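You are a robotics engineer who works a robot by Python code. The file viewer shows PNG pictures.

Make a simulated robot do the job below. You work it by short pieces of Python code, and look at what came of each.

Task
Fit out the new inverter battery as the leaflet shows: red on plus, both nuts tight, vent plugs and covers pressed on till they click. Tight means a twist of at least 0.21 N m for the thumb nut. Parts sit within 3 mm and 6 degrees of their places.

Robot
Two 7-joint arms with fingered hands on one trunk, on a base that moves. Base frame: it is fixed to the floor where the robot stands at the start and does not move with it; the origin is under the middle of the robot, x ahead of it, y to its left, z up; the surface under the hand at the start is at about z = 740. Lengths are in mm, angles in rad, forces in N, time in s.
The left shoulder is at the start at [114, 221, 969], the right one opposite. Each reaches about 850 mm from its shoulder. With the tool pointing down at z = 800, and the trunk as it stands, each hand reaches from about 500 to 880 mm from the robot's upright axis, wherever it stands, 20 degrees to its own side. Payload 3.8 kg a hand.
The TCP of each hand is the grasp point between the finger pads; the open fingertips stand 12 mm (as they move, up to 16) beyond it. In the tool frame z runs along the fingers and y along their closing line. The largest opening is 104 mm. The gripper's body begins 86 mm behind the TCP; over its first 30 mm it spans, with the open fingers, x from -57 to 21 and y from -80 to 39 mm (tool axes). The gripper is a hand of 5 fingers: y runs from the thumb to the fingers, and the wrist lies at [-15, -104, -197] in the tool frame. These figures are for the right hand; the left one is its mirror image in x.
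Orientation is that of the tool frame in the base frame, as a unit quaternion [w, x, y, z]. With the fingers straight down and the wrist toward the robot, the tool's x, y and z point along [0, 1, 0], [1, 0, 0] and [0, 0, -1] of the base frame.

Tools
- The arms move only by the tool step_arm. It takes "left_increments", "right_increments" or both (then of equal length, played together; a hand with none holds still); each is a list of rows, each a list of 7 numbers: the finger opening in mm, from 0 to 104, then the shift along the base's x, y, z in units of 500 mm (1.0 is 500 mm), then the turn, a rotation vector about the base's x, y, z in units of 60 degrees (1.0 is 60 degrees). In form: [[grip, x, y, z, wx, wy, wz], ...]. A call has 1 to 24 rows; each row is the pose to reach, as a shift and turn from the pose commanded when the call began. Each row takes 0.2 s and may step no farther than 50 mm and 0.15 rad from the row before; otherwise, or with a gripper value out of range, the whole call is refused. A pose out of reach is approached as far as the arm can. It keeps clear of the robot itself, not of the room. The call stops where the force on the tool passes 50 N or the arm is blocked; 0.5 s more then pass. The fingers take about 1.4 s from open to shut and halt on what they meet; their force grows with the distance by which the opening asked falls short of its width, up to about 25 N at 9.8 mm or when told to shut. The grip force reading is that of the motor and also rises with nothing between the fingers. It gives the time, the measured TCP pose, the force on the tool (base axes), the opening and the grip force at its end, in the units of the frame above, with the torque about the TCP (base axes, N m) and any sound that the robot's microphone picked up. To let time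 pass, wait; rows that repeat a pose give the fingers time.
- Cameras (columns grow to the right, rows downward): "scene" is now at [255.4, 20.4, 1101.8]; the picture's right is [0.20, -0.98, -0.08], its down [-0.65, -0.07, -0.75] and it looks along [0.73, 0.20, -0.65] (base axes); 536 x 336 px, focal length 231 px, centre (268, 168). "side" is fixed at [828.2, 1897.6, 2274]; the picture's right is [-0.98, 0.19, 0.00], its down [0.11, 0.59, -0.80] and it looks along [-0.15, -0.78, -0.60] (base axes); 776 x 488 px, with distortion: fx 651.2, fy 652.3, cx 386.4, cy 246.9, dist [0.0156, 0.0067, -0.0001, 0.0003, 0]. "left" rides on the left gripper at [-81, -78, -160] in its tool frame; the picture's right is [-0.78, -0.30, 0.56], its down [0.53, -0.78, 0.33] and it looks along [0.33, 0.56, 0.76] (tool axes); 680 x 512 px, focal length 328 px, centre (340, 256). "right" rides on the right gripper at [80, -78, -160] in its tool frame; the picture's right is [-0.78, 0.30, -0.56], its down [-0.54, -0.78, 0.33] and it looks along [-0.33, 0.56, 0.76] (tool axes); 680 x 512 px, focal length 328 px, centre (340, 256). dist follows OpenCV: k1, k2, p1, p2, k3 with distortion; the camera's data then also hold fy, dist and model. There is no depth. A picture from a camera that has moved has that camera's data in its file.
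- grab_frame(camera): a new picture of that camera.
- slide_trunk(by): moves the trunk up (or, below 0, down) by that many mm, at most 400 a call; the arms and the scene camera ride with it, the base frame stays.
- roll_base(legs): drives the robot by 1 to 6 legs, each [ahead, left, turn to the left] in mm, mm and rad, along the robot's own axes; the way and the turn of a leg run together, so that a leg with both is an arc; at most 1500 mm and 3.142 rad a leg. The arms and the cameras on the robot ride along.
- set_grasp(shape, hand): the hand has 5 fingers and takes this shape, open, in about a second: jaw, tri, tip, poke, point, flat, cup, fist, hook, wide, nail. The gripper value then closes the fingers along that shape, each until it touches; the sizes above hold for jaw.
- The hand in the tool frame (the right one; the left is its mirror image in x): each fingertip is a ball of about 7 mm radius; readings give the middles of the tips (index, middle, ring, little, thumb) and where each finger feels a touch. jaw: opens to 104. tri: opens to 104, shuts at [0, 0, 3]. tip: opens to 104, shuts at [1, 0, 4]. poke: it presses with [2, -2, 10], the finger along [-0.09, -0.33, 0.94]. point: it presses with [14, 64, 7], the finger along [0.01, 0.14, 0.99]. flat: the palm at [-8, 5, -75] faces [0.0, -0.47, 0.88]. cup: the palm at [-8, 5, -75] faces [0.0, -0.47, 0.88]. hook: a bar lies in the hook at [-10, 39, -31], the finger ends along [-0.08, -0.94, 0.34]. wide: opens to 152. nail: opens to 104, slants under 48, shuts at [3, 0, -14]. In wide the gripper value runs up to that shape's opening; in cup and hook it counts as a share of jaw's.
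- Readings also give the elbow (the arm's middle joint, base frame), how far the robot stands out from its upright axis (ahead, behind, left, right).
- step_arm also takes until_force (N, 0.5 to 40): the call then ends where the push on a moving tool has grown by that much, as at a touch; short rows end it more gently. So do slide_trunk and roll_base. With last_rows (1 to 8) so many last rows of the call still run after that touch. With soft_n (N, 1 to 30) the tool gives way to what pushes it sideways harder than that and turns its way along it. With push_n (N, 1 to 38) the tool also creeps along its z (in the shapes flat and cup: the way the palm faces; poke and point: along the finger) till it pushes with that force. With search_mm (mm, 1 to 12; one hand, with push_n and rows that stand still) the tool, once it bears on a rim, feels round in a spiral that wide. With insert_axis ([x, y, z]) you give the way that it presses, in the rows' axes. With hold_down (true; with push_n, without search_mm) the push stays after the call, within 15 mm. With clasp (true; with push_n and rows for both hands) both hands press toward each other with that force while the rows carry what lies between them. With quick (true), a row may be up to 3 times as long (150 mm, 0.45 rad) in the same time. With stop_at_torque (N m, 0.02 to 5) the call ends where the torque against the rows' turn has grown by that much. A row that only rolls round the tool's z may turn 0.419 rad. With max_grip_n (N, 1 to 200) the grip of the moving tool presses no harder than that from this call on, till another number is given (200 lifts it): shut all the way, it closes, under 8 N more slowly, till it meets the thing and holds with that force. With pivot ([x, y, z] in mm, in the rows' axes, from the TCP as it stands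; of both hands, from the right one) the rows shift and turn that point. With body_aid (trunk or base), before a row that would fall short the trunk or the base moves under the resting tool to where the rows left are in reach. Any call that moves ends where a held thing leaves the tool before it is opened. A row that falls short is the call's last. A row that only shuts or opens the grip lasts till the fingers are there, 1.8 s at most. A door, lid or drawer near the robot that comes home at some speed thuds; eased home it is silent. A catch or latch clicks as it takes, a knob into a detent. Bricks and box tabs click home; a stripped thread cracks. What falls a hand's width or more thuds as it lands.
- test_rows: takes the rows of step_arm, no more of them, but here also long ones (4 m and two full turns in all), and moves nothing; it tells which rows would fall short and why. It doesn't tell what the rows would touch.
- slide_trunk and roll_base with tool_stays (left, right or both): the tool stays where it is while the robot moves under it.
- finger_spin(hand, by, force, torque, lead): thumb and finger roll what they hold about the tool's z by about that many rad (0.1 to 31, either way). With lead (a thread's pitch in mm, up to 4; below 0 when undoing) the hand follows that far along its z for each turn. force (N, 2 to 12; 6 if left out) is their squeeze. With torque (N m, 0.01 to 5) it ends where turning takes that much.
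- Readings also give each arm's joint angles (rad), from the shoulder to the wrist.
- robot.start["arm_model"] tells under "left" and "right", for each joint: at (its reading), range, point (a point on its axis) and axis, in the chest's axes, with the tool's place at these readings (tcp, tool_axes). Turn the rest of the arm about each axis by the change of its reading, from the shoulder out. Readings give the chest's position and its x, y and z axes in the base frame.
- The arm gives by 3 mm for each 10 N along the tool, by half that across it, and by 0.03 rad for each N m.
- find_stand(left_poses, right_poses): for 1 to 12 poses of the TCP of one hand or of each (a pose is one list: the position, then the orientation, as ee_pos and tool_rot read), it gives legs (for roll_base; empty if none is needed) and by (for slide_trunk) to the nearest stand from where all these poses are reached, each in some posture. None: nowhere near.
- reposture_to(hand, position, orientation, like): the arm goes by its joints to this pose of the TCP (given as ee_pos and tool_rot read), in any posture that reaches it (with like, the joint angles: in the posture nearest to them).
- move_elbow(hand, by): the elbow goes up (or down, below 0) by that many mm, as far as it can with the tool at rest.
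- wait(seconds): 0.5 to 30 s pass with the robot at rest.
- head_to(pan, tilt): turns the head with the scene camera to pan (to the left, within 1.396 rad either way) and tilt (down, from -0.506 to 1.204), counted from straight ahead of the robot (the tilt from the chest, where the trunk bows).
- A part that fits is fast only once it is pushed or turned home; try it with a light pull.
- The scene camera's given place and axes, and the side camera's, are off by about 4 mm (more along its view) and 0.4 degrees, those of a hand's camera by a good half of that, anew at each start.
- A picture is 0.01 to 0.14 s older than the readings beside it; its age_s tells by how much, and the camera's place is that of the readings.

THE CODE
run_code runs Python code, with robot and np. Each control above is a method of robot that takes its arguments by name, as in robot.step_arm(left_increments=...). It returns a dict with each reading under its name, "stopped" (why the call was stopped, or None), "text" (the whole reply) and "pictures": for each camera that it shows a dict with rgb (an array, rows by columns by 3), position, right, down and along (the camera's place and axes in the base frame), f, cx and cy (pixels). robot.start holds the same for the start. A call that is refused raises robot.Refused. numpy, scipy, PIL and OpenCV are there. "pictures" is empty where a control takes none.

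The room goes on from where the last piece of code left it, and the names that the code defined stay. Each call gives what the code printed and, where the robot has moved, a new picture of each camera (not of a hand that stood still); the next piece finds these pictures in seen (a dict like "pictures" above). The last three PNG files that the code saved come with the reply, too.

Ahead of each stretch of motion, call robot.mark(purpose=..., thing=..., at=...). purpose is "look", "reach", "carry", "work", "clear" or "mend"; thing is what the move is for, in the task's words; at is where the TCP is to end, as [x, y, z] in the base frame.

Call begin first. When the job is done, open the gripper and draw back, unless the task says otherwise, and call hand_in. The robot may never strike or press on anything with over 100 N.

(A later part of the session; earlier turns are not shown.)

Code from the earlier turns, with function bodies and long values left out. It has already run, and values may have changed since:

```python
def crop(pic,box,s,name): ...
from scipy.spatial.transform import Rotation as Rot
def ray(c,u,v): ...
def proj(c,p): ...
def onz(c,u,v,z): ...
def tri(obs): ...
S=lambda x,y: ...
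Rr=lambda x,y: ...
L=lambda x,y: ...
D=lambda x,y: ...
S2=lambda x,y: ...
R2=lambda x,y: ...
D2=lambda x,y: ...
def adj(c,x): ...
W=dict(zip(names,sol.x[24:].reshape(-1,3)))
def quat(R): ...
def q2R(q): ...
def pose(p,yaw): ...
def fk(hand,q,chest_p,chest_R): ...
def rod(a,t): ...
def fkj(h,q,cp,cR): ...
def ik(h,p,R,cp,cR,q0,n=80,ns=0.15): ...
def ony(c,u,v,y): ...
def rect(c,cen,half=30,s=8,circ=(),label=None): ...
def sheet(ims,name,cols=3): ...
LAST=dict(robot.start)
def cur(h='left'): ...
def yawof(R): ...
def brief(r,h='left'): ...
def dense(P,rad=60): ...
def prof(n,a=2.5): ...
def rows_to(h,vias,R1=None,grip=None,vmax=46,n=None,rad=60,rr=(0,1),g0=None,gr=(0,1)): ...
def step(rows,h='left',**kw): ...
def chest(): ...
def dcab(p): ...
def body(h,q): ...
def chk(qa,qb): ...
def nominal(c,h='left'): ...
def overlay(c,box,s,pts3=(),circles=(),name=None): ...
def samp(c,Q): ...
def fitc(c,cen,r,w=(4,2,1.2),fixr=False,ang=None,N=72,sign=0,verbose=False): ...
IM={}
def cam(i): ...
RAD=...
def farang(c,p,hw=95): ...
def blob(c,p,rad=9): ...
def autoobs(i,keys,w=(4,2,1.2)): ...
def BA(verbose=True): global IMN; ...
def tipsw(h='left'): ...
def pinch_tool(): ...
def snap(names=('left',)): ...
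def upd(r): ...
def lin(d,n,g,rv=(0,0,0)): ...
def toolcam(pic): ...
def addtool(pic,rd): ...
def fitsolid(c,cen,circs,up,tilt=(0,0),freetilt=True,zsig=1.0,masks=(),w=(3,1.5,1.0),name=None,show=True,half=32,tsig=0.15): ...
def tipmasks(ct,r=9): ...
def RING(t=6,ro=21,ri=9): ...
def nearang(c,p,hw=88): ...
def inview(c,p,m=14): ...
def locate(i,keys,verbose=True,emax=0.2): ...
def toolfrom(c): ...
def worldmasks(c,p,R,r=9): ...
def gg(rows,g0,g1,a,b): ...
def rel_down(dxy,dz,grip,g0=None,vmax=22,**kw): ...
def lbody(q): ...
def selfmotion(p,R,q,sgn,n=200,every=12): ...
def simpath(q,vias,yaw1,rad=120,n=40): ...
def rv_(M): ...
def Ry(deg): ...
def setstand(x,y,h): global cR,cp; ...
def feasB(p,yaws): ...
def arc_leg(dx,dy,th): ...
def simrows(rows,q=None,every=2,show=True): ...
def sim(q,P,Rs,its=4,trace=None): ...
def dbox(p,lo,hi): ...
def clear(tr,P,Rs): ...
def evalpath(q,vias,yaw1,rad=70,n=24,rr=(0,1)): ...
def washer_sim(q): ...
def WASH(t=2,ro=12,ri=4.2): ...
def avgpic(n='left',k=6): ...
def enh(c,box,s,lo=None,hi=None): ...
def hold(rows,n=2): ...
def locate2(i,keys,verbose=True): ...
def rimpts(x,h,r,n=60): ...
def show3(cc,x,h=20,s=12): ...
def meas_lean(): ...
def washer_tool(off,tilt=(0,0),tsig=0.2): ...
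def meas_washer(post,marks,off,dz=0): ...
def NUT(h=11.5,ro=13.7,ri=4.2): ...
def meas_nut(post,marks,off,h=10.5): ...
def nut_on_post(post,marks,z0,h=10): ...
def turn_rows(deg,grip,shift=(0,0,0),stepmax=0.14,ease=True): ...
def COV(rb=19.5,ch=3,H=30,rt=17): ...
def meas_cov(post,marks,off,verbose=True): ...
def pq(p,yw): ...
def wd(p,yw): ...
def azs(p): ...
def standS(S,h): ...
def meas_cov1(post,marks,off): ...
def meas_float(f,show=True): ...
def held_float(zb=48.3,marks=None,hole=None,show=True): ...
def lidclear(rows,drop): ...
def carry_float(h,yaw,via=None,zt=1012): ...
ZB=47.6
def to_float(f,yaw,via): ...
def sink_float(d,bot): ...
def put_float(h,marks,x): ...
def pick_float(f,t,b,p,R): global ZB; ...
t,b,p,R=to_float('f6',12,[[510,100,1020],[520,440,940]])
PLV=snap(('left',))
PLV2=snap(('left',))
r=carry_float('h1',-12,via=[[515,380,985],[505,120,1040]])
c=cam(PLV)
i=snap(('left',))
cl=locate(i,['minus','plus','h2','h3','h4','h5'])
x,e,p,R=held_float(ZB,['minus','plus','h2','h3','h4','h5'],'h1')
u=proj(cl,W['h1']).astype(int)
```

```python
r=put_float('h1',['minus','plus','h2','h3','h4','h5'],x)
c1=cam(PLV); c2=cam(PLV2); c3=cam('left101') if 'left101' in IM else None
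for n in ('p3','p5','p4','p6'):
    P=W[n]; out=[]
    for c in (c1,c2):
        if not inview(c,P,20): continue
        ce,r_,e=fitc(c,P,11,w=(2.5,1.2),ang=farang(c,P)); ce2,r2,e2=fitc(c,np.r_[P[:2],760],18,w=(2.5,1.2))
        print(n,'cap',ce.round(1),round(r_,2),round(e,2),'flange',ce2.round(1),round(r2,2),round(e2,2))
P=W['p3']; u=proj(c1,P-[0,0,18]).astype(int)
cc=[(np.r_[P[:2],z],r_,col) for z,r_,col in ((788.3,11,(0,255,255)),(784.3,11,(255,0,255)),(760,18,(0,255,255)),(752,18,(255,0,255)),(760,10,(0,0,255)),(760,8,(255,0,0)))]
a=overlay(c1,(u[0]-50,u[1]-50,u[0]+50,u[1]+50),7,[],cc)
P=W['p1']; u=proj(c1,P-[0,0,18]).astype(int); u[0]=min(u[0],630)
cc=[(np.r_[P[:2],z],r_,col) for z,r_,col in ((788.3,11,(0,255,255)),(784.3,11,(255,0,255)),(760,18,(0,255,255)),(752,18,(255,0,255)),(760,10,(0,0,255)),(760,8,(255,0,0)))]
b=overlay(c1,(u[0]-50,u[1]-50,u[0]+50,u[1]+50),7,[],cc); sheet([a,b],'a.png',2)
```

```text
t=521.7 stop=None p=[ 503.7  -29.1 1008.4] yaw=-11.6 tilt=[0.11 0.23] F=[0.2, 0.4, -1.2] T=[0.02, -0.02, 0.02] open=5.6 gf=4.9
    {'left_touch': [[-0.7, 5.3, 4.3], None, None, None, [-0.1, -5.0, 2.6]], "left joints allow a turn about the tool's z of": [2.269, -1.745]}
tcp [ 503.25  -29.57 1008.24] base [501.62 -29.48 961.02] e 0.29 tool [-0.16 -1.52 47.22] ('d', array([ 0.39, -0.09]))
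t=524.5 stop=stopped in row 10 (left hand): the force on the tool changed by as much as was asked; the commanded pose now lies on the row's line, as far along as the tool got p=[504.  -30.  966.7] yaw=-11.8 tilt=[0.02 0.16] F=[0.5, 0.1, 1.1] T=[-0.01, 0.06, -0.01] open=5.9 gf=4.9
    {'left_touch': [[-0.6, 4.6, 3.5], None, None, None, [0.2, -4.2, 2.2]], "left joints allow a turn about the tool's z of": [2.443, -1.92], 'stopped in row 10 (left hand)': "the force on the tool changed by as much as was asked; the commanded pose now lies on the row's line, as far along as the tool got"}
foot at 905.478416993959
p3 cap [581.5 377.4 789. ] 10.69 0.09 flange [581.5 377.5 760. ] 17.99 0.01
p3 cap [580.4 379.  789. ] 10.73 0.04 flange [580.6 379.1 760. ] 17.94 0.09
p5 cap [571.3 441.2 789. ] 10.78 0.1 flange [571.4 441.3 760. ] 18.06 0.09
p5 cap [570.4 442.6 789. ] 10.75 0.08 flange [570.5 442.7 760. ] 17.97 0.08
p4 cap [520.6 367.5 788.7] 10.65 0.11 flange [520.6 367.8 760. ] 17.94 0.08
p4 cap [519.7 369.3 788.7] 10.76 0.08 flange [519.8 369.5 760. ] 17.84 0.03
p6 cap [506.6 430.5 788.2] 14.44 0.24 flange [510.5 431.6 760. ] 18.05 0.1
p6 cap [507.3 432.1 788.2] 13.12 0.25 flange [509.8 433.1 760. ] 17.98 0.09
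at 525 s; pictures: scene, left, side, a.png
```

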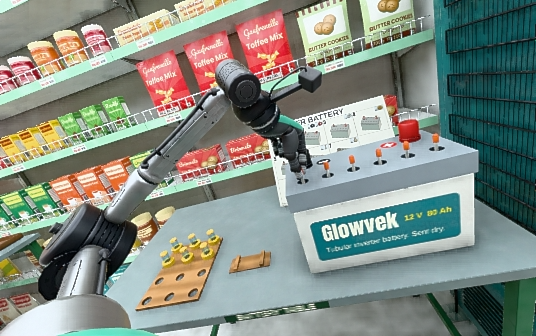

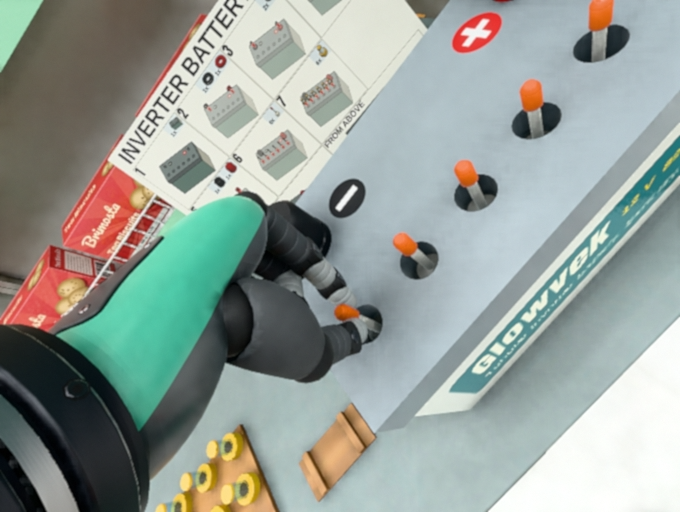

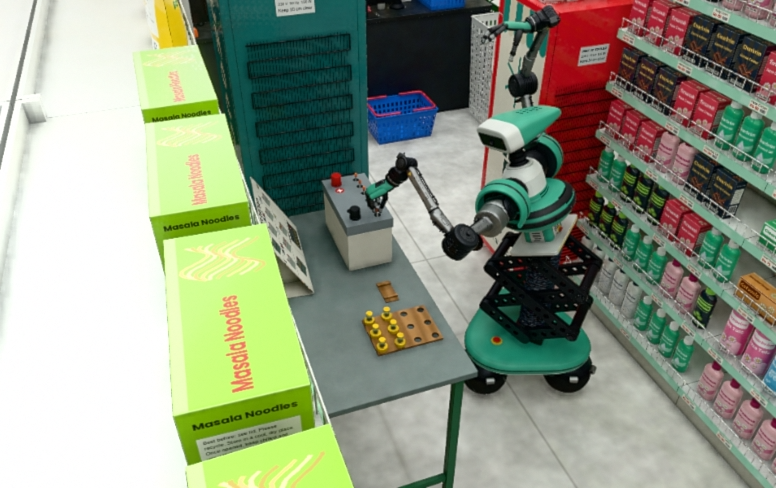

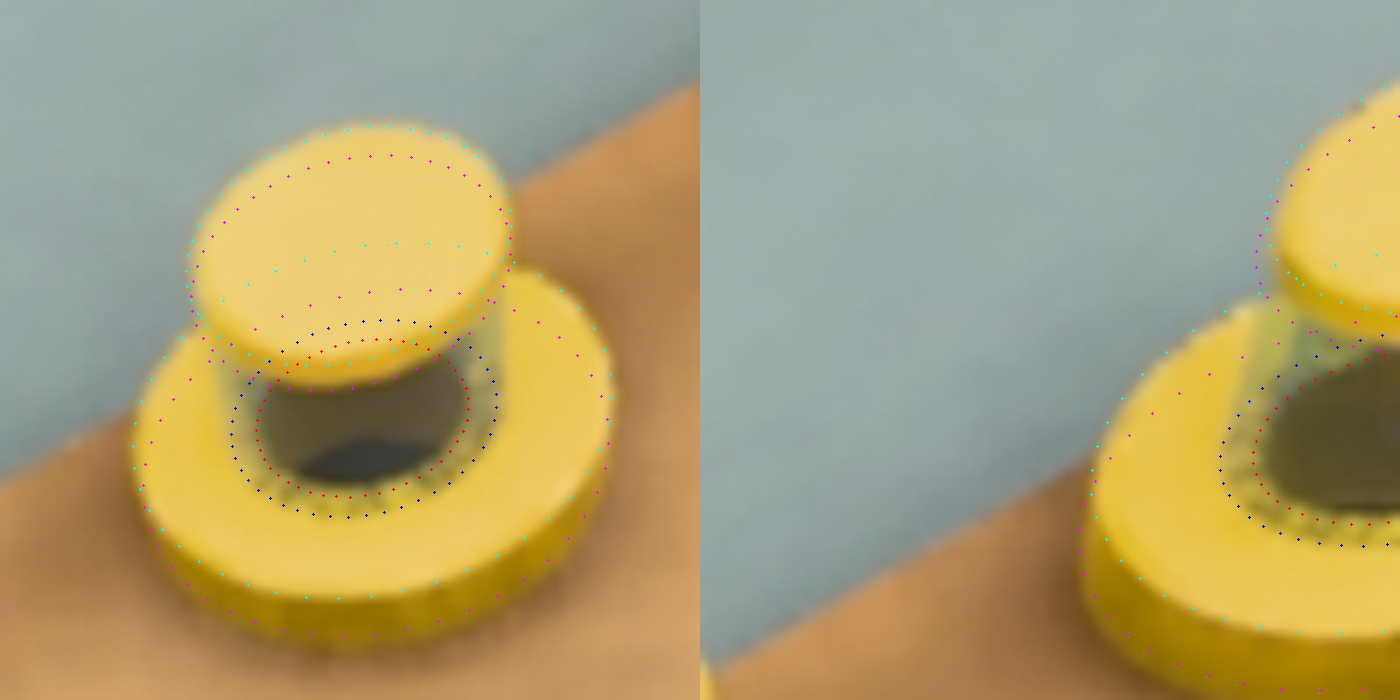

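```python
i=snap(('left',)); cl=locate(i,['minus','plus','h2','h3','h4','h5'])
for k in ('left122',i):
    c=cam(k); out=[]
    for h in ('h2','h3','h4','h5'):
        T=W[h]+[0,0,20.3]
        if inview(c,T,12): u=blob(c,T,rad=9); out.append((h,(onz(c,*u,T[2])-T)[:2].round(1)))
    print(k,out)
for n,xy in dict(p3=(581.2,377.8),p5=(571.1,441.6),p4=(520.3,368.2),p6=(510.3,432.1)).items(): W[n][:2]=xy
cp,cR=chest(); q=np.array(LAST['left_joint angles'])
PLAN=[('p2','h6',-5,-30),('p4','h5',0,-26),('p6','h4',5,-22),('p1','h3',0,-18),('p3','h2',3,-14),('p5','h1',8,-10)]
prev=W['h1']
for f,h,y1,y2 in PLAN:
    F=W[f]; H=W[h]
    q,s=evalpath(q,[[prev[0],prev[1],1020],[505,60,1020],[F[0],F[1]-30,900],[F[0],F[1],850],[F[0],F[1],774]],y1); print(f,s)
    q,s=evalpath(q,[[F[0],F[1],860],[505,100,1035],[H[0],H[1],1035],[H[0],H[1],968]],y2); print('  ',h,s); prev=H
```

```text
left125 ['minus', 'plus', 'h2', 'h3', 'h4', 'h5'] rms px 0.06 corr [ 0.26  0.82 -0.48] [-0.03  0.12 -0.07]
left122 [('h2', array([ 1.9, -1.6])), ('h3', array([ 0.3, -0.6])), ('h4', array([-0.3,  0.2])), ('h5', array([-0.4,  1. ]))]
left125 [('h2', array([ 2. , -1.7])), ('h3', array([ 0.6, -0.6])), ('h4', array([ 0. , -0.1]))]
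p2 err 0.0 elbowclr 143 camclr 190 jump 0.06 q [-0.11  0.76  1.29  1.75  0.93 -1.53 -0.13] elb [149. 285. 802.] len 503
   h6 err 0.0 elbowclr 143 camclr 195 jump 0.10 q [-0.53  2.41  1.11  1.38  1.61 -1.21  0.77] elb [ 330.   77. 1114.] len 775
p4 err 0.0 elbowclr 138 camclr 195 jump 0.10 q [-0.03  0.75  1.4   1.62  0.84 -1.58 -0.26] elb [157. 278. 797.] len 813
   h5 err 0.0 elbowclr 138 camclr 194 jump 0.10 q [-0.41  2.27  1.02  1.56  1.58 -1.24  0.86] elb [ 323.  125. 1115.] len 774
p6 err 0.0 elbowclr 134 camclr 194 jump 0.10 q [ 0.05  0.8   1.51  1.46  0.73 -1.6  -0.39] elb [174. 275. 802.] len 820
   h4 err 0.0 elbowclr 134 camclr 194 jump 0.10 q [-0.3   2.12  0.97  1.7   1.53 -1.31  0.91] elb [ 314.  169. 1104.] len 776
p1 err 0.0 elbowclr 132 camclr 194 jump 0.09 q [ 0.02  0.92  1.14  1.5   0.85 -1.45 -0.08] elb [196. 281. 826.] len 671
   h3 err 0.0 elbowclr 132 camclr 193 jump 0.08 q [-0.19  1.97  0.93  1.83  1.47 -1.4   0.94] elb [ 302.  209. 1083.] len 638
p3 err 0.0 elbowclr 131 camclr 193 jump 0.09 q [ 0.08  0.92  1.26  1.37  0.78 -1.48 -0.23] elb [202. 278. 826.] len 674
   h2 err 0.0 elbowclr 131 camclr 192 jump 0.07 q [-0.06  1.82  0.87  1.93  1.41 -1.51  0.94] elb [ 290.  243. 1053.] len 634
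p5 err 0.0 elbowclr 137 camclr 192 jump 0.09 q [ 0.13  0.97  1.36  1.19  0.69 -1.46 -0.34] elb [213. 279. 837.] len 679
   h1 err 0.0 elbowclr 137 camclr 191 jump 0.08 q [ 0.04  1.64  0.87  2.    1.33 -1.66  0.9 ] elb [ 279.  268. 1012.] len 636
at 525 s; pictures: none, as the robot has not moved
```

```python
robot.mark(purpose='clear',thing='float',at=[505,40,1020])
p=cur()[0]
rows=[[30,0,0,0,0,0,0]]*2+rows_to('left',[p+[0,0,42],[505,40,1020]],Ry(-10),grip=30,vmax=35,rad=25)
r=step(rows); assert r['stopped'] is None
r=upd(robot.set_grasp(shape='tri',hand='left'))
PCT=np.array([0.0,0.3])
def PLUG(): return [(0,18,'near',120,0),(-10.5,18,'near',80,0),(28.5,10.7,'far',88,0)]
def trimasks(c,p,R,r=8.5):
    t=np.array(LAST['left_fingertips'])[[0,1,4]]@R.T+p
    return [tuple(proj(c,a))+(r*c['f']/((a-c['position'])@c['along']),) for a in t]
def meas_plug(n,show=True):
    i=snap(('left',)); cl=cam(i); p,R=toolfrom(cl); F=W[n]
    x1,e1,a=fitsolid(cl,np.r_[F[:2],760],PLUG(),[0,0,1],masks=trimasks(cl,p,R,9.5),zsig=0.05,half=36,w=(4,2,1,0.8),freetilt=False)
    print(n,'tcp',p,'flange',x1[:3],'e',round(e1,2),'tool',R.T@(x1[:3]-p))
    if show: a.save('a.png')
    return x1[:3],e1,p,R
def to_plug(n,yaw,via,g0=None):
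    F=W[n]; robot.mark(purpose='reach',thing='vent plug',at=[F[0],F[1],774.5])
    rows=rows_to('left',via+[[F[0],F[1],860],[F[0],F[1],803]],Ry(yaw),grip=38,g0=g0,gr=(0,0.6),vmax=46,rad=60); print(len(rows))
    r=step(hold(rows,2)); assert r['stopped'] is None
    return meas_plug(n)
x,e,p,R=to_plug('p2',-5,[[520,250,960]],g0=100); print(LAST['left_fingertips'],LAST['left_elbow'])
```

```text
t=527.7 stop=None p=[ 505.1   40.  1020.9] yaw=-10.0 tilt=[-0.24  0.1 ] F=[0.0, 0.2, -0.6] T=[0.0, 0.03, 0.01] open=27.9 gf=0.1
    {"left joints allow a turn about the tool's z of": [1.92, -0.524]}
11
t=531.4 stop=None p=[530.5 303.9 802.4] yaw=-4.9 tilt=[0.25 0.07] F=[-0.2, 0.8, -0.6] T=[-0.01, 0.02, -0.02] open=38.2 gf=0.1
    {'left_mean force': [0.14, 0.69, -0.19], 'right_mean force': [0.02, -0.34, 0.03], "left joints allow a turn about the tool's z of": [1.745, -1.745]}
p2 tcp [529.52 304.64 802.04] flange [530.46 304.   759.99] e 0.16 tool [-0.71  1.07 42.04]
[[-9.2, 25.1, 4.0], [9.3, 26.2, 4.1], [25.0, -7.1, -55.1], [36.5, -7.7, -62.4], [-1.1, -27.5, 2.6]] [159.8, 288.4, 811.9]
at 531 s; pictures: scene, left, side, a.png
```

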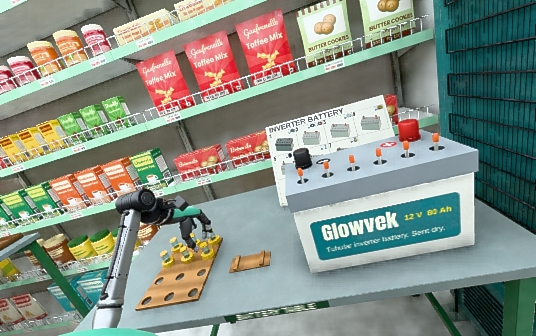

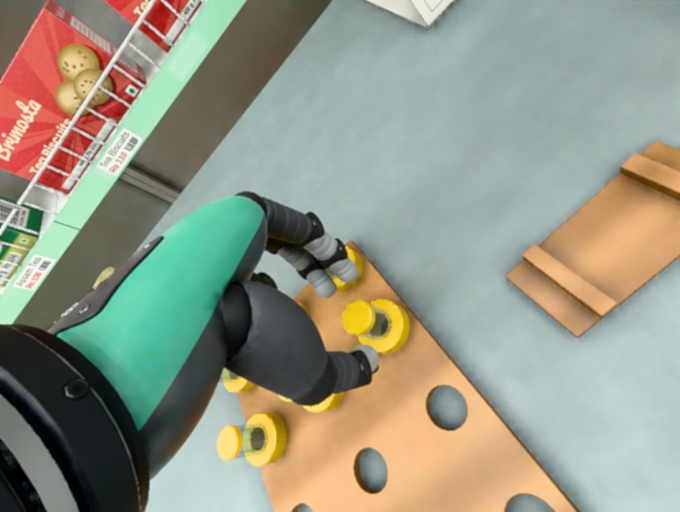

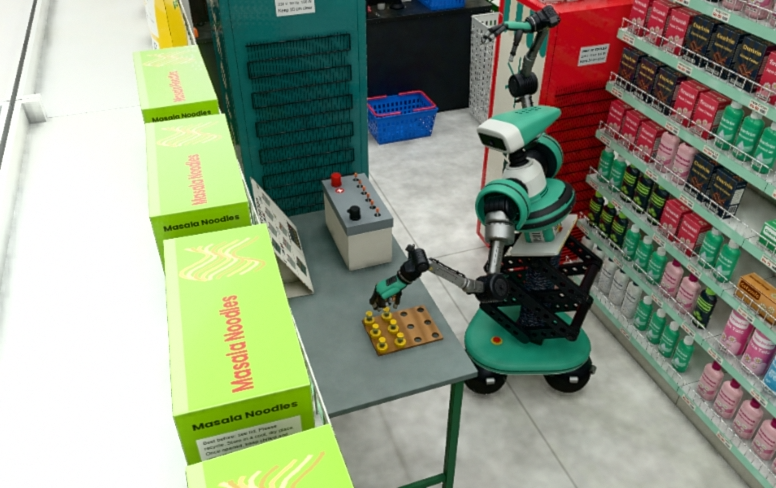

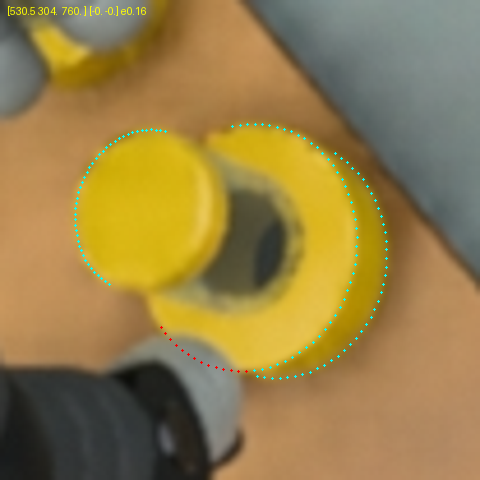

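```python
tl=R.T@(x-p); d=(R@np.r_[tl[:2]-PCT,0])[:2]*0.7; zc=(p[2]+cur()[0][2])/2
r=rel_down(d,776-zc,32,g0=38,vmax=12); assert r['stopped'] is None
x,e,p,R=meas_plug('p2',show=False)
```

```text
t=532.4 stop=None p=[531.  304.1 774.8] yaw=-4.9 tilt=[0.25 0.07] F=[0.0, 0.2, -0.6] T=[0.01, -0.02, 0.03] open=31.9 gf=0.0
    {"left joints allow a turn about the tool's z of": [1.745, -1.92]}
p2 tcp [531.84 303.64 776.43] flange [531.76 303.83 760.  ] e 0.19 tool [ 0.12 -0.08 16.44]
at 532 s; pictures: scene, left, side
```

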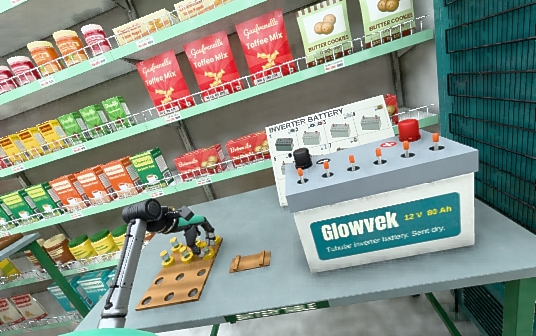

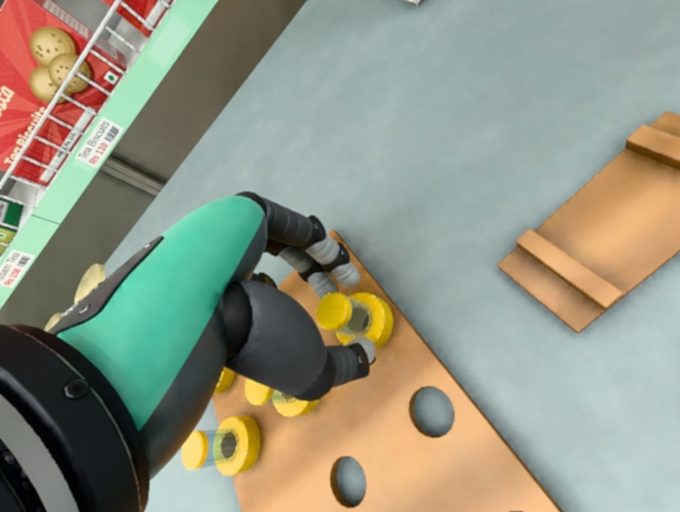

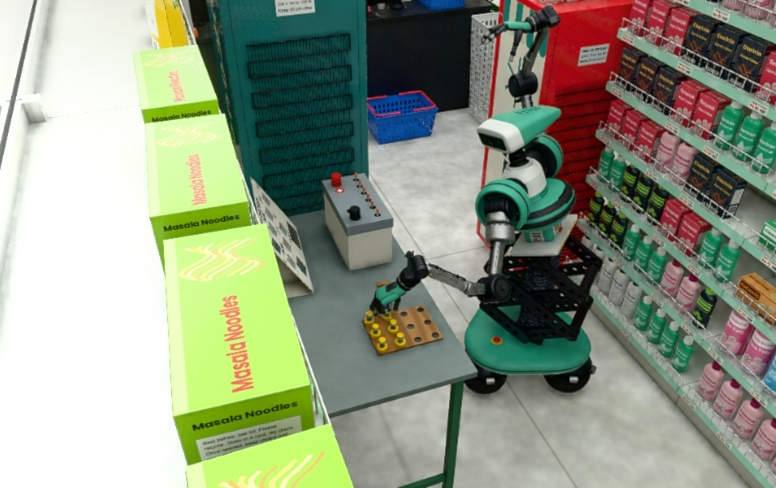

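```python
ZP=(p[2]+cur()[0][2])/2-760; print('ZP',ZP)
r=step([[0,0,0,0,0,0,0]]*2,max_grip_n=14); print(np.array(r['left_fingertips'])[[0,1,4]], r.get('left_touch'))
assert r['left_grip_force']>6
robot.mark(purpose='carry',thing='vent plug to its hole',at=[W['h6'][0],W['h6'][1],969])
r=step(lin([0,0,24],3,0))
HP=np.zeros(2)
def held_plug(marks=None,hole=None,show=True):
    i=snap(('left',)); cl=locate(i,marks,verbose=False) if marks else cam(i); p,R=toolfrom(cl)
    g=p+R@np.array([HP[0],HP[1],ZP])
    x1,e1,a=fitsolid(cl,g,PLUG(),[0,0,1],masks=trimasks(cl,p,R,9),zsig=0.05,half=36,w=(3,1.5,0.8),tsig=0.08)
    tl=R.T@(x1[:3]-p); HP[:]=tl[:2]; Rm=Rot.from_rotvec([x1[3],x1[4],0]); bot=x1[:3]+Rm.apply([0,0,-19.5])
    print('tcp',p,'flange',x1[:3],'tilt',np.degrees(x1[3:]),'e',round(e1,2),'tool',tl, ('d(foot)',(W[hole]-bot)[:2]) if hole else '')
    if show: a.save('a.png')
    return bot,x1[3:],e1,p,R
bot,tilt,e,p,R=held_plug()
```

```text
ZP 15.616316588206587
t=534.0 stop=None p=[530.9 304.1 775. ] yaw=-4.9 tilt=[0.25 0.07] F=[-0.1, -0.1, 0.9] T=[0.04, 0.0, 0.02] open=12.2 gf=10.2
    {'left_mean force': [-0.05, -0.08, 0.14], 'left_touch': [[-4.6, 9.4, 4.0], [5.8, 9.1, 4.2], None, None, [-0.6, -8.9, 2.7]], 'right_mean force': [0.04, -0.03, 0.09], "left joints allow a turn about the tool's z of": [1.745, -1.92]}
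[[ -8.7  12.1   3.5]
 [  9.6  12.8   3.7]
 [ -0.1 -15.    3. ]] [[-4.6, 9.4, 4.0], [5.8, 9.1, 4.2], None, None, [-0.6, -8.9, 2.7]]
t=535.0 stop=None p=[530.6 303.6 800. ] yaw=-4.9 tilt=[0.25 0.07] F=[0.5, -0.1, -0.6] T=[-0.03, 0.01, 0.0] open=11.9 gf=9.5
    {'left_touch': [[-5.6, 8.5, 3.7], [6.0, 8.8, 3.8], None, None, [-1.3, -8.8, 2.9]], "left joints allow a turn about the tool's z of": [1.92, -1.745]}
tcp [530.13 302.95 798.57] flange [530.65 303.24 782.96] tilt [-2.73  9.99] e 0.36 tool [ 0.3   0.52 15.61]
at 535 s; pictures: scene, left, side, a.png
```

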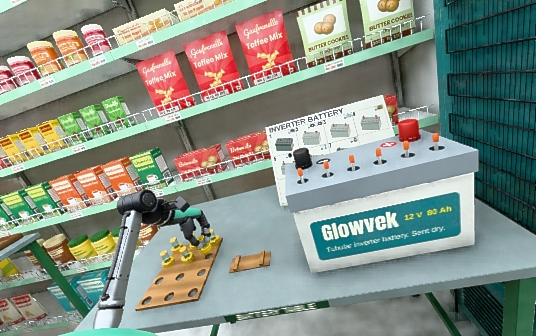

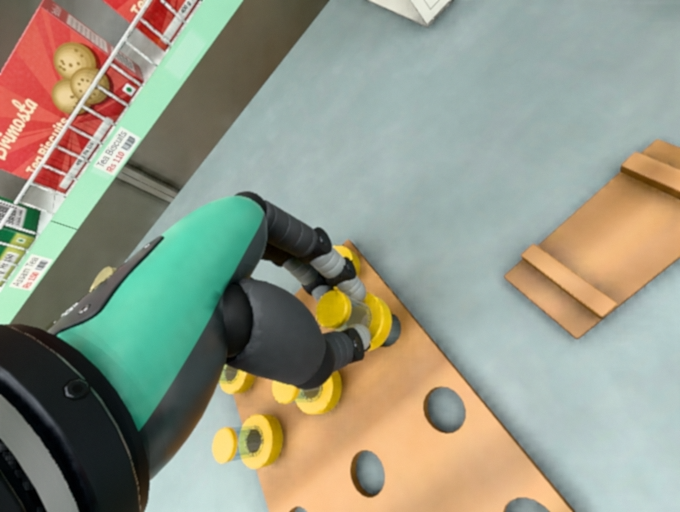

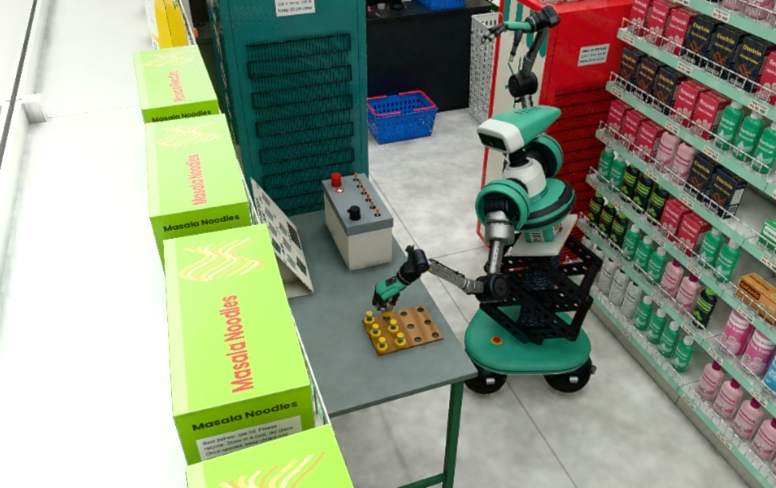

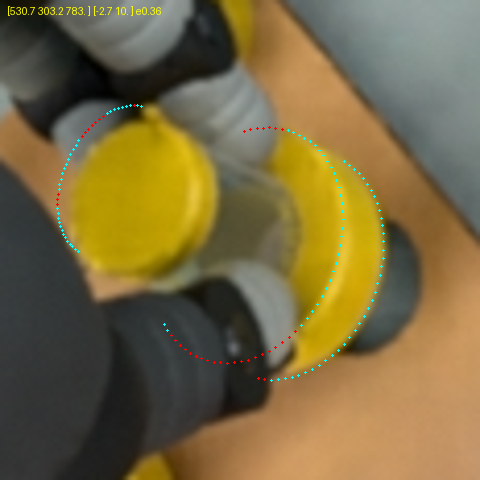

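```python
def yel(c):
    a=c['rgb'].astype(float); y=((a[...,0]+a[...,1])/2-a[...,2])/((a[...,0]+a[...,1])/2+25); gr=np.clip((a[...,1]/(a[...,0]+1)-0.72)/0.08,0,1)
    y=np.clip(y*260,0,255); c2=dict(c); c2['rgb']=np.stack([y,y,a.mean(2)*np.clip(y/100,0,1)],-1).astype(np.uint8); return c2
def held_plug(marks=None,hole=None,show=True):
    i=snap(('left',)); cl=locate(i,marks,verbose=False) if marks else cam(i); p,R=toolfrom(cl)
    g=p+R@np.array([HP[0],HP[1],ZP]); cy=yel(cl)
    C=[(0,18,'near',60,0),(-10.5,18,'near',75,-1),(28.5,10.7,'far',100,-1),(25,10.7,'near',60,-1)]
    x1,e1,a=fitsolid(cy,g,C,[0,0,1],masks=trimasks(cl,p,R,8.5)[2:],zsig=0.05,half=36,w=(2.5,1.3,0.8),tsig=0.08)
    tl=R.T@(x1[:3]-p); HP[:]=tl[:2]; Rm=Rot.from_rotvec([x1[3],x1[4],0]); bot=x1[:3]+Rm.apply([0,0,-19.5])
    print('tcp',p,'flange',x1[:3],'tilt',np.degrees(x1[3:]),'e',round(e1,2),'tool',tl, ('d(foot)',(W[hole]-bot)[:2]) if hole else '')
    if show:
        u=proj(cl,x1[:3]).astype(int); b=overlay(cl,(u[0]-48,u[1]-48,u[0]+48,u[1]+48),5,[],[(x1[:3],18),(x1[:3]+Rm.apply([0,0,28.5]),10.7)]+([(W[hole],12.2,(255,0,255))] if hole else []))
        sheet([a,b],'a.png',2)
    return bot,x1[3:],e1,p,R
HP[:]=0
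bot,tilt,e,p,R=held_plug()
```

```text
tcp [530.13 302.95 798.57] flange [530.51 302.87 782.96] tilt [1.3  2.26] e 0.39 tool [-0.08  0.4  15.61]
at 535 s; pictures: a.png
```

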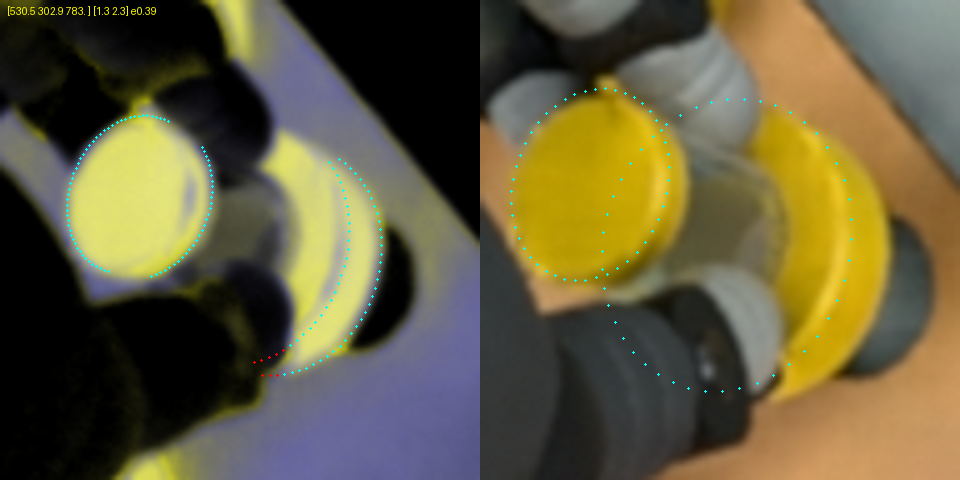

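```python
def held_plug(marks=None,hole=None,show=True):
    i=snap(('left',)); cl=locate(i,marks,verbose=False) if marks else cam(i); p,R=toolfrom(cl)
    g=p+R@np.array([HP[0],HP[1],ZP]); cy=yel(cl)
    C=[(-10.5,18,'near',80,-1),(28.5,10.6,'far',100,-1),(25,10.6,'near',60,-1)]
    x1,e1,a=fitsolid(cy,g,C,[0,0,1],masks=trimasks(cl,p,R,8.5)[2:],zsig=0.05,half=36,w=(2.5,1.3,0.8),tsig=0.08)
    tl=R.T@(x1[:3]-p); HP[:]=tl[:2]; Rm=Rot.from_rotvec([x1[3],x1[4],0]); bot=x1[:3]+Rm.apply([0,0,-19.5])
    print('tcp',p,'flange',x1[:3],'tilt',np.degrees(x1[3:]),'e',round(e1,2),'tool',tl, ('d(foot)',(W[hole]-bot)[:2]) if hole else '')
    if show:
        u=proj(cl,x1[:3]).astype(int); b=overlay(cl,(u[0]-48,u[1]-48,u[0]+48,u[1]+48),5,[],[(x1[:3],18),(x1[:3]+Rm.apply([0,0,28.5]),10.7)]+([(W[hole],12.2,(255,0,255))] if hole else []))
        sheet([a,b],'a.png',2)
    return bot,x1[3:],e1,p,R
def carry_plug(h,yaw,zt=1011):
    H=W[h]; p,R=cur(); tgt=H[:2]-(Ry(yaw)@np.r_[HP,0])[:2]
    robot.mark(purpose='carry',thing='vent plug to its hole',at=[tgt[0],tgt[1],969])
    vias=[[p[0],p[1],875],[500,110,1035]]+[[tgt[0],tgt[1],1038],[tgt[0],tgt[1],zt]]
    rows=rows_to('left',vias,Ry(yaw),grip=0,vmax=45,rad=55); print(len(rows),'clear',lidclear(rows,35))
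    assert lidclear(rows,35)[0]>30
    r=step(hold(rows,min(2,24-len(rows)))); assert r['stopped'] is None; return r
r=carry_plug('h6',-30); print(r['left_joint angles'],r.get('left_touch'))
bot,tilt,e,p,R=held_plug(['h3','h4','h5','plus'],'h6')
```

```text
19 clear (np.float64(32.7), np.float64(81.8))
t=539.6 stop=None p=[ 541.9 -286.1 1012. ] yaw=-30.0 tilt=[-0.02  0.26] F=[0.3, 0.1, -0.3] T=[-0.02, 0.03, 0.02] open=11.2 gf=14.6
    {'left_mean force': [-0.23, -0.07, -0.36], 'left_touch': [[-4.8, 7.4, 4.1], [7.2, 9.2, 3.2], None, None, [-0.1, -9.4, 3.3]], 'right_mean force': [-0.57, -0.41, 0.16], "left joints allow a turn about the tool's z of": [1.047, -0.349]}
[-0.494, 2.463, 1.14, 1.276, 1.662, -1.274, 0.71] [[-4.8, 7.4, 4.1], [7.2, 9.2, 3.2], None, None, [-0.1, -9.4, 3.3]]
tcp [ 541.35 -284.89 1010.87] flange [ 542.41 -284.71  995.26] tilt [3.2  1.55] e 0.44 tool [ 0.76  0.86 15.61] ('d(foot)', array([ 1.11, -2.44]))
at 540 s; pictures: scene, left, side, a.png
```

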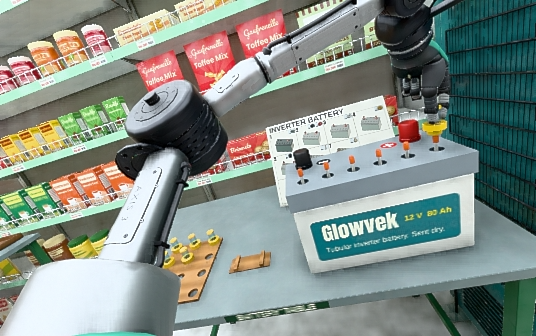

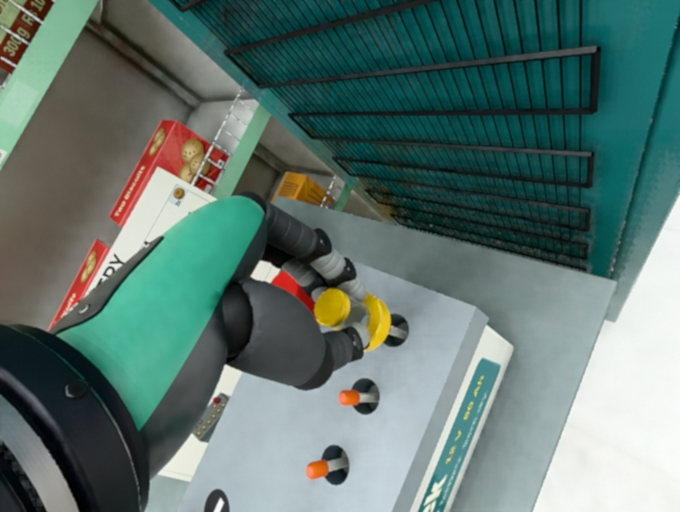

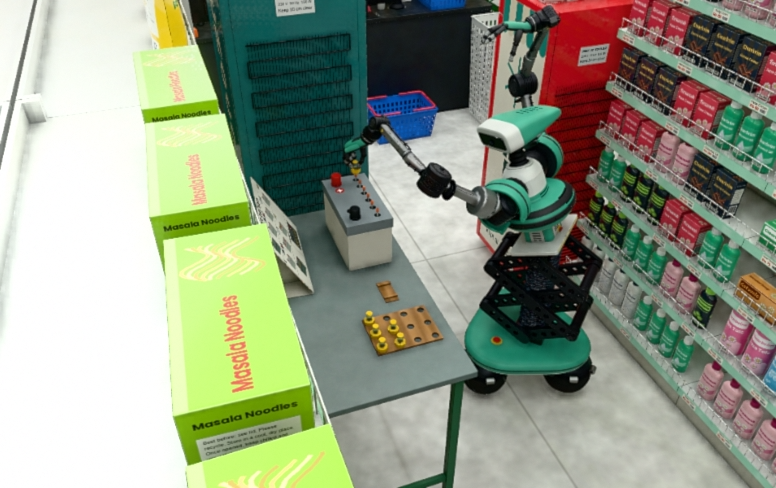

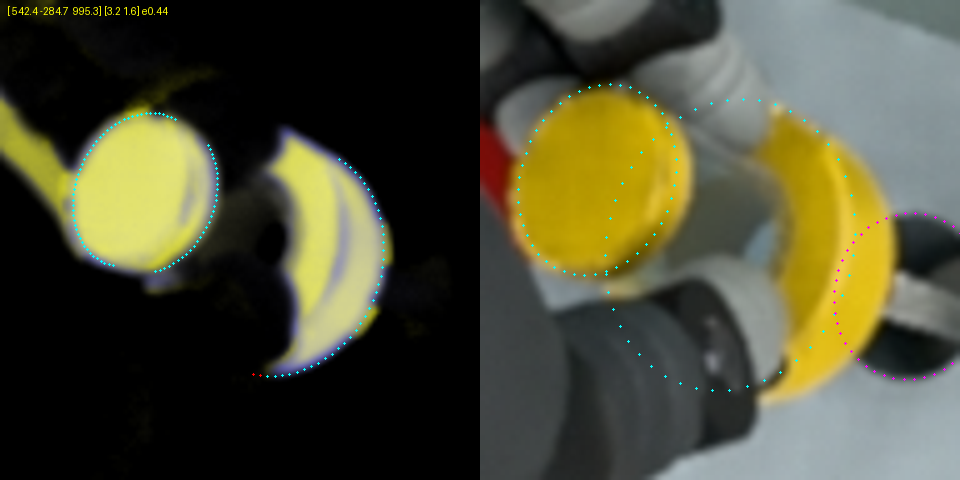

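```python
def yel(c):
    a=c['rgb'].astype(float); y=np.clip(a[...,1]-a[...,2]+20,0,255); c2=dict(c); c2['rgb']=np.stack([y,y,y],-1).astype(np.uint8); return c2
ids=[k for k in IM if k.startswith('left')][-6:]; print(ids)
def PC_(hf=10.5,hc=28.5,tc=3.5,rc=10.6): return [(-hf,18,'near',80,-1),(hc,rc,'far',100,-1),(hc-tc,rc,'near',60,-1)]
ims=[]
for k in ids:
    c=cam(k); p_,R_=toolfrom(c)
    if p_[2]>900: g=p_+R_@[0,0,ZP]
    elif k in ids[:2]: g=np.array([531,304,760.])
    else: g=p_+R_@[0,0,ZP]
    x1,e1,a=fitsolid(yel(c),g,PC_(),[0,0,1],zsig=0.05,half=36,w=(2.5,1.3,0.8),tsig=0.1,name=k)
    print(k,p_.round(1),R_.T@(x1[:3]-p_),'tilt(tool)',np.degrees(R_.T@np.r_[x1[3:],0])[:2],round(e1,2)); ims.append(a)
sheet(ims,'a.png',3)
```

```text
['left125', 'left126', 'left127', 'left128', 'left129', 'left130']
left125 [503.5 -29.8 966.3] [ 0.08  1.08 15.62] tilt(tool) [0.89 2.47] 0.4
left126 [529.5 304.6 802. ] [-0.67  1.33 42.04] tilt(tool) [-0.76  0.26] 0.15
left127 [531.8 303.6 776.4] [-0.1  -0.36 15.63] tilt(tool) [0.24 0.06] 0.16
left128 [530.1 303.  798.6] [ 0.42  0.6  15.62] tilt(tool) [0.87 1.36] 0.26
left129 [530.1 303.  798.6] [ 0.45  0.58 15.62] tilt(tool) [0.87 1.38] 0.25
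left130 [ 541.3 -284.9 1010.9] [ 1.27  1.06 15.61] tilt(tool) [3.03 1.82] 0.28
at 540 s; pictures: a.png
```

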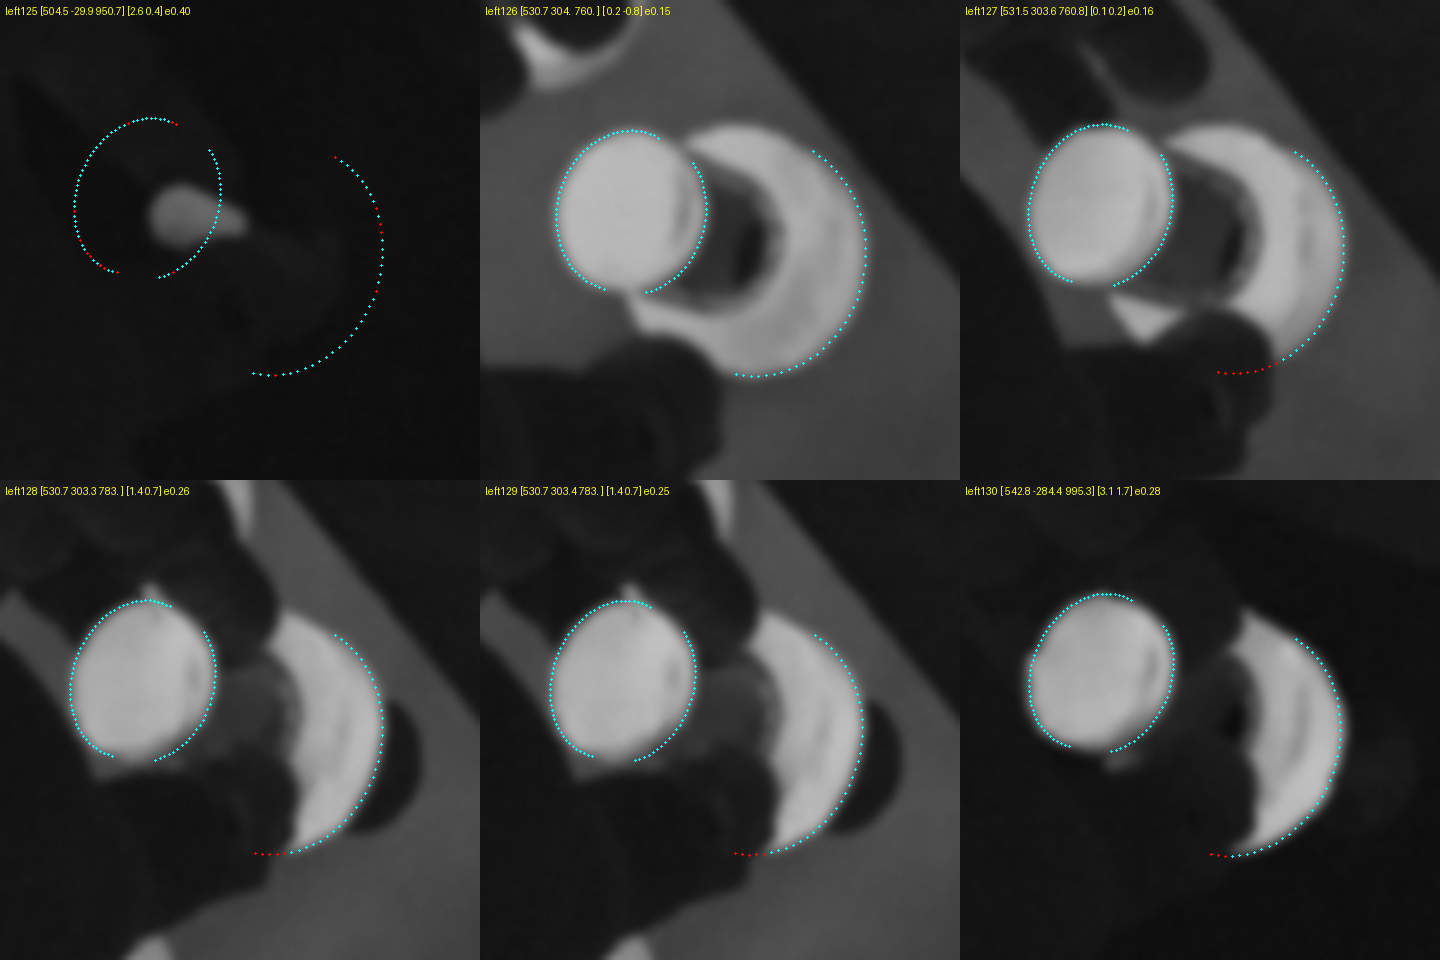

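```python
def held_plug(marks=None,hole=None,show=True):
    i=snap(('left',)); cl=locate(i,marks,verbose=False) if marks else cam(i); p,R=toolfrom(cl)
    g=p+R@np.array([HP[0],HP[1],ZP])
    x1,e1,a=fitsolid(yel(cl),g,PC_(rc=10.7),[0,0,1],zsig=0.05,half=36,w=(2.5,1.3,0.8),tsig=0.1)
    tl=R.T@(x1[:3]-p); HP[:]=tl[:2]; Rm=Rot.from_rotvec([x1[3],x1[4],0]); bot=x1[:3]+Rm.apply([0,0,-19.5])
    print('tcp',p,'flange',x1[:3],'tilt',np.degrees(x1[3:]),'e',round(e1,2),'tool',tl, ('d(foot)',(W[hole]-bot)[:2]) if hole else '')
    if show:
        u=proj(cl,x1[:3]).astype(int); b=overlay(cl,(u[0]-48,u[1]-48,u[0]+48,u[1]+48),5,[],[(x1[:3],18),(x1[:3]+Rm.apply([0,0,28.5]),10.7)]+([(W[hole],12.2,(255,0,255))] if hole else []))
        sheet([a,b],'a.png',2)
    return bot,x1[3:],e1,p,R
def lower_plug(h,bot,tilt,p,zf=947.5,gain=0.75,tg=0.8):
    rv=-np.r_[tilt,0]*tg
    if np.linalg.norm(rv)<np.radians(1): rv=rv*0
    v=bot-p; v2=Rot.from_rotvec(rv).apply(v); d=(W[h]-bot)[:2]*gain-(v2-v)[:2]; D=bot[2]-zf
    zs=[2,5,D*0.4,D*0.7,D*0.92,D,D]; fs=[0.5,1,1,1,1,1,1]
    rows=[[0,d[0]*f/500,d[1]*f/500,-z/500]+list(rv*f/np.radians(60)) for z,f in zip(zs,fs)]
    r=step(rows); assert r['stopped'] is None; return r
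MK=['h3','h4','h5','plus']
bot,tilt,e,p,R=held_plug(MK,'h6')
r=lower_plug('h6',bot,tilt,p); print(r.get('left_touch'))
bot,tilt,e,p,R=held_plug(MK,'h6')
```

```text
tcp [ 541.34 -284.89 1010.87] flange [ 542.71 -284.27  995.25] tilt [3.05 2.03] e 0.27 tool [ 1.3   0.91 15.62] ('d(foot)', array([ 0.97, -2.83]))
t=541.2 stop=None p=[ 542.6 -287.1  982. ] yaw=-29.8 tilt=[-2.48 -1.44] F=[-0.4, 0.2, -0.3] T=[-0.02, 0.01, -0.01] open=11.2 gf=13.9
    {'left_touch': [[-5.2, 8.1, 3.6], [6.3, 9.1, 3.9], None, None, [-1.4, -9.6, 2.8]], "left joints allow a turn about the tool's z of": [1.222, -0.698]}
[[-5.2, 8.1, 3.6], [6.3, 9.1, 3.9], None, None, [-1.4, -9.6, 2.8]]
tcp [ 541.99 -285.24  981.51] flange [ 543.61 -285.43  965.91] tilt [1.13 0.86] e 0.26 tool [ 1.04  0.81 15.63] ('d(foot)', array([-0.32, -1.02]))
at 541 s; pictures: scene, left, side, a.png
```

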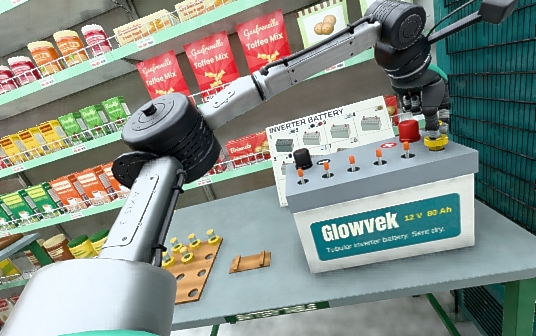

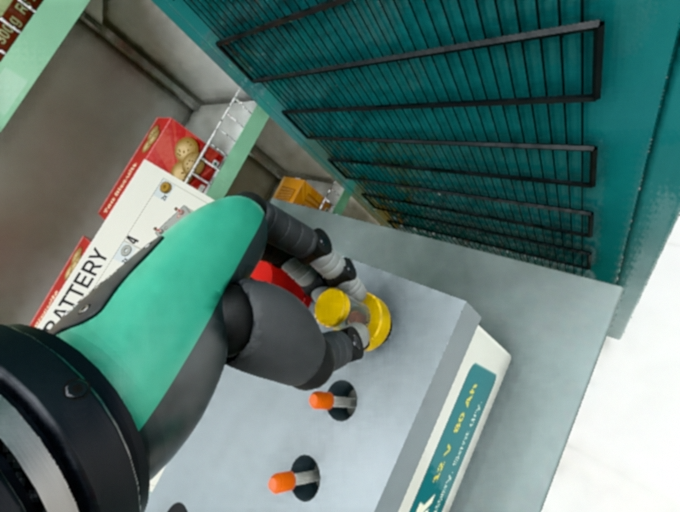

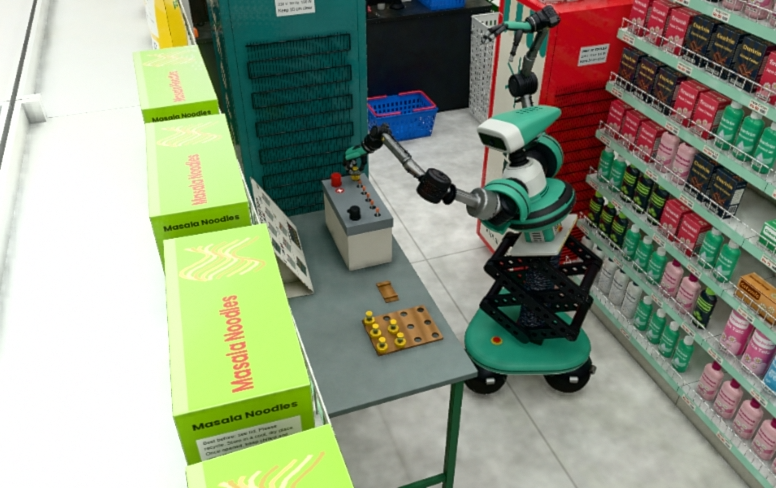

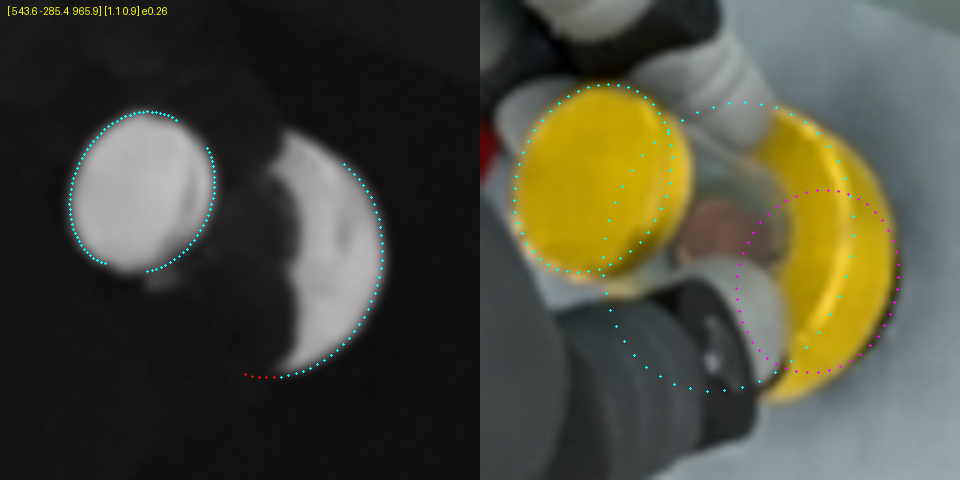

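```python
def press_plug(h,bot,uf=5):
    robot.mark(purpose='work',thing='vent plug',at=[W[h][0],W[h][1],969])
    d=(W[h]-bot)[:2]*0.8; D=bot[2]-934.3+5; n=7
    rows=[[0,d[0]/500,d[1]/500,-0.7/500,0,0,0]]+[[0,d[0]/500,d[1]/500,-D*(k+1)/n/500,0,0,0] for k in range(n)]
    r=step(rows,until_force=uf); print(r.get('left_touch')); return r
r=press_plug('h6',bot)
bot,tilt,e,p,R=held_plug(MK,'h6')
```

```text
t=543.4 stop=stopped in row 8 (left hand): the force on the tool changed by as much as was asked; the commanded pose now lies on the row's line, as far along as the tool got p=[ 540.7 -286.   969.2] yaw=-29.8 tilt=[-2.38 -1.38] F=[-1.3, 1.2, 0.5] T=[0.01, 0.0, 0.02] open=12.5 gf=13.7
    {'left_touch': [[-5.3, 8.2, 3.6], [5.5, 9.2, 6.9], None, None, [-0.2, -10.2, 2.5]], "left joints allow a turn about the tool's z of": [1.396, -0.698], 'heard': 'snap', 'stopped in row 8 (left hand)': "the force on the tool changed by as much as was asked; the commanded pose now lies on the row's line, as far along as the tool got"}
[[-5.3, 8.2, 3.6], [5.5, 9.2, 6.9], None, None, [-0.2, -10.2, 2.5]]
tcp [ 541.81 -285.99  969.39] flange [ 543.43 -285.86  953.79] tilt [0.72 0.22] e 0.27 tool [ 1.31  0.7  15.61] ('d(foot)', array([-0.36, -0.45]))
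at 543 s; pictures: scene, left, side, a.png
```

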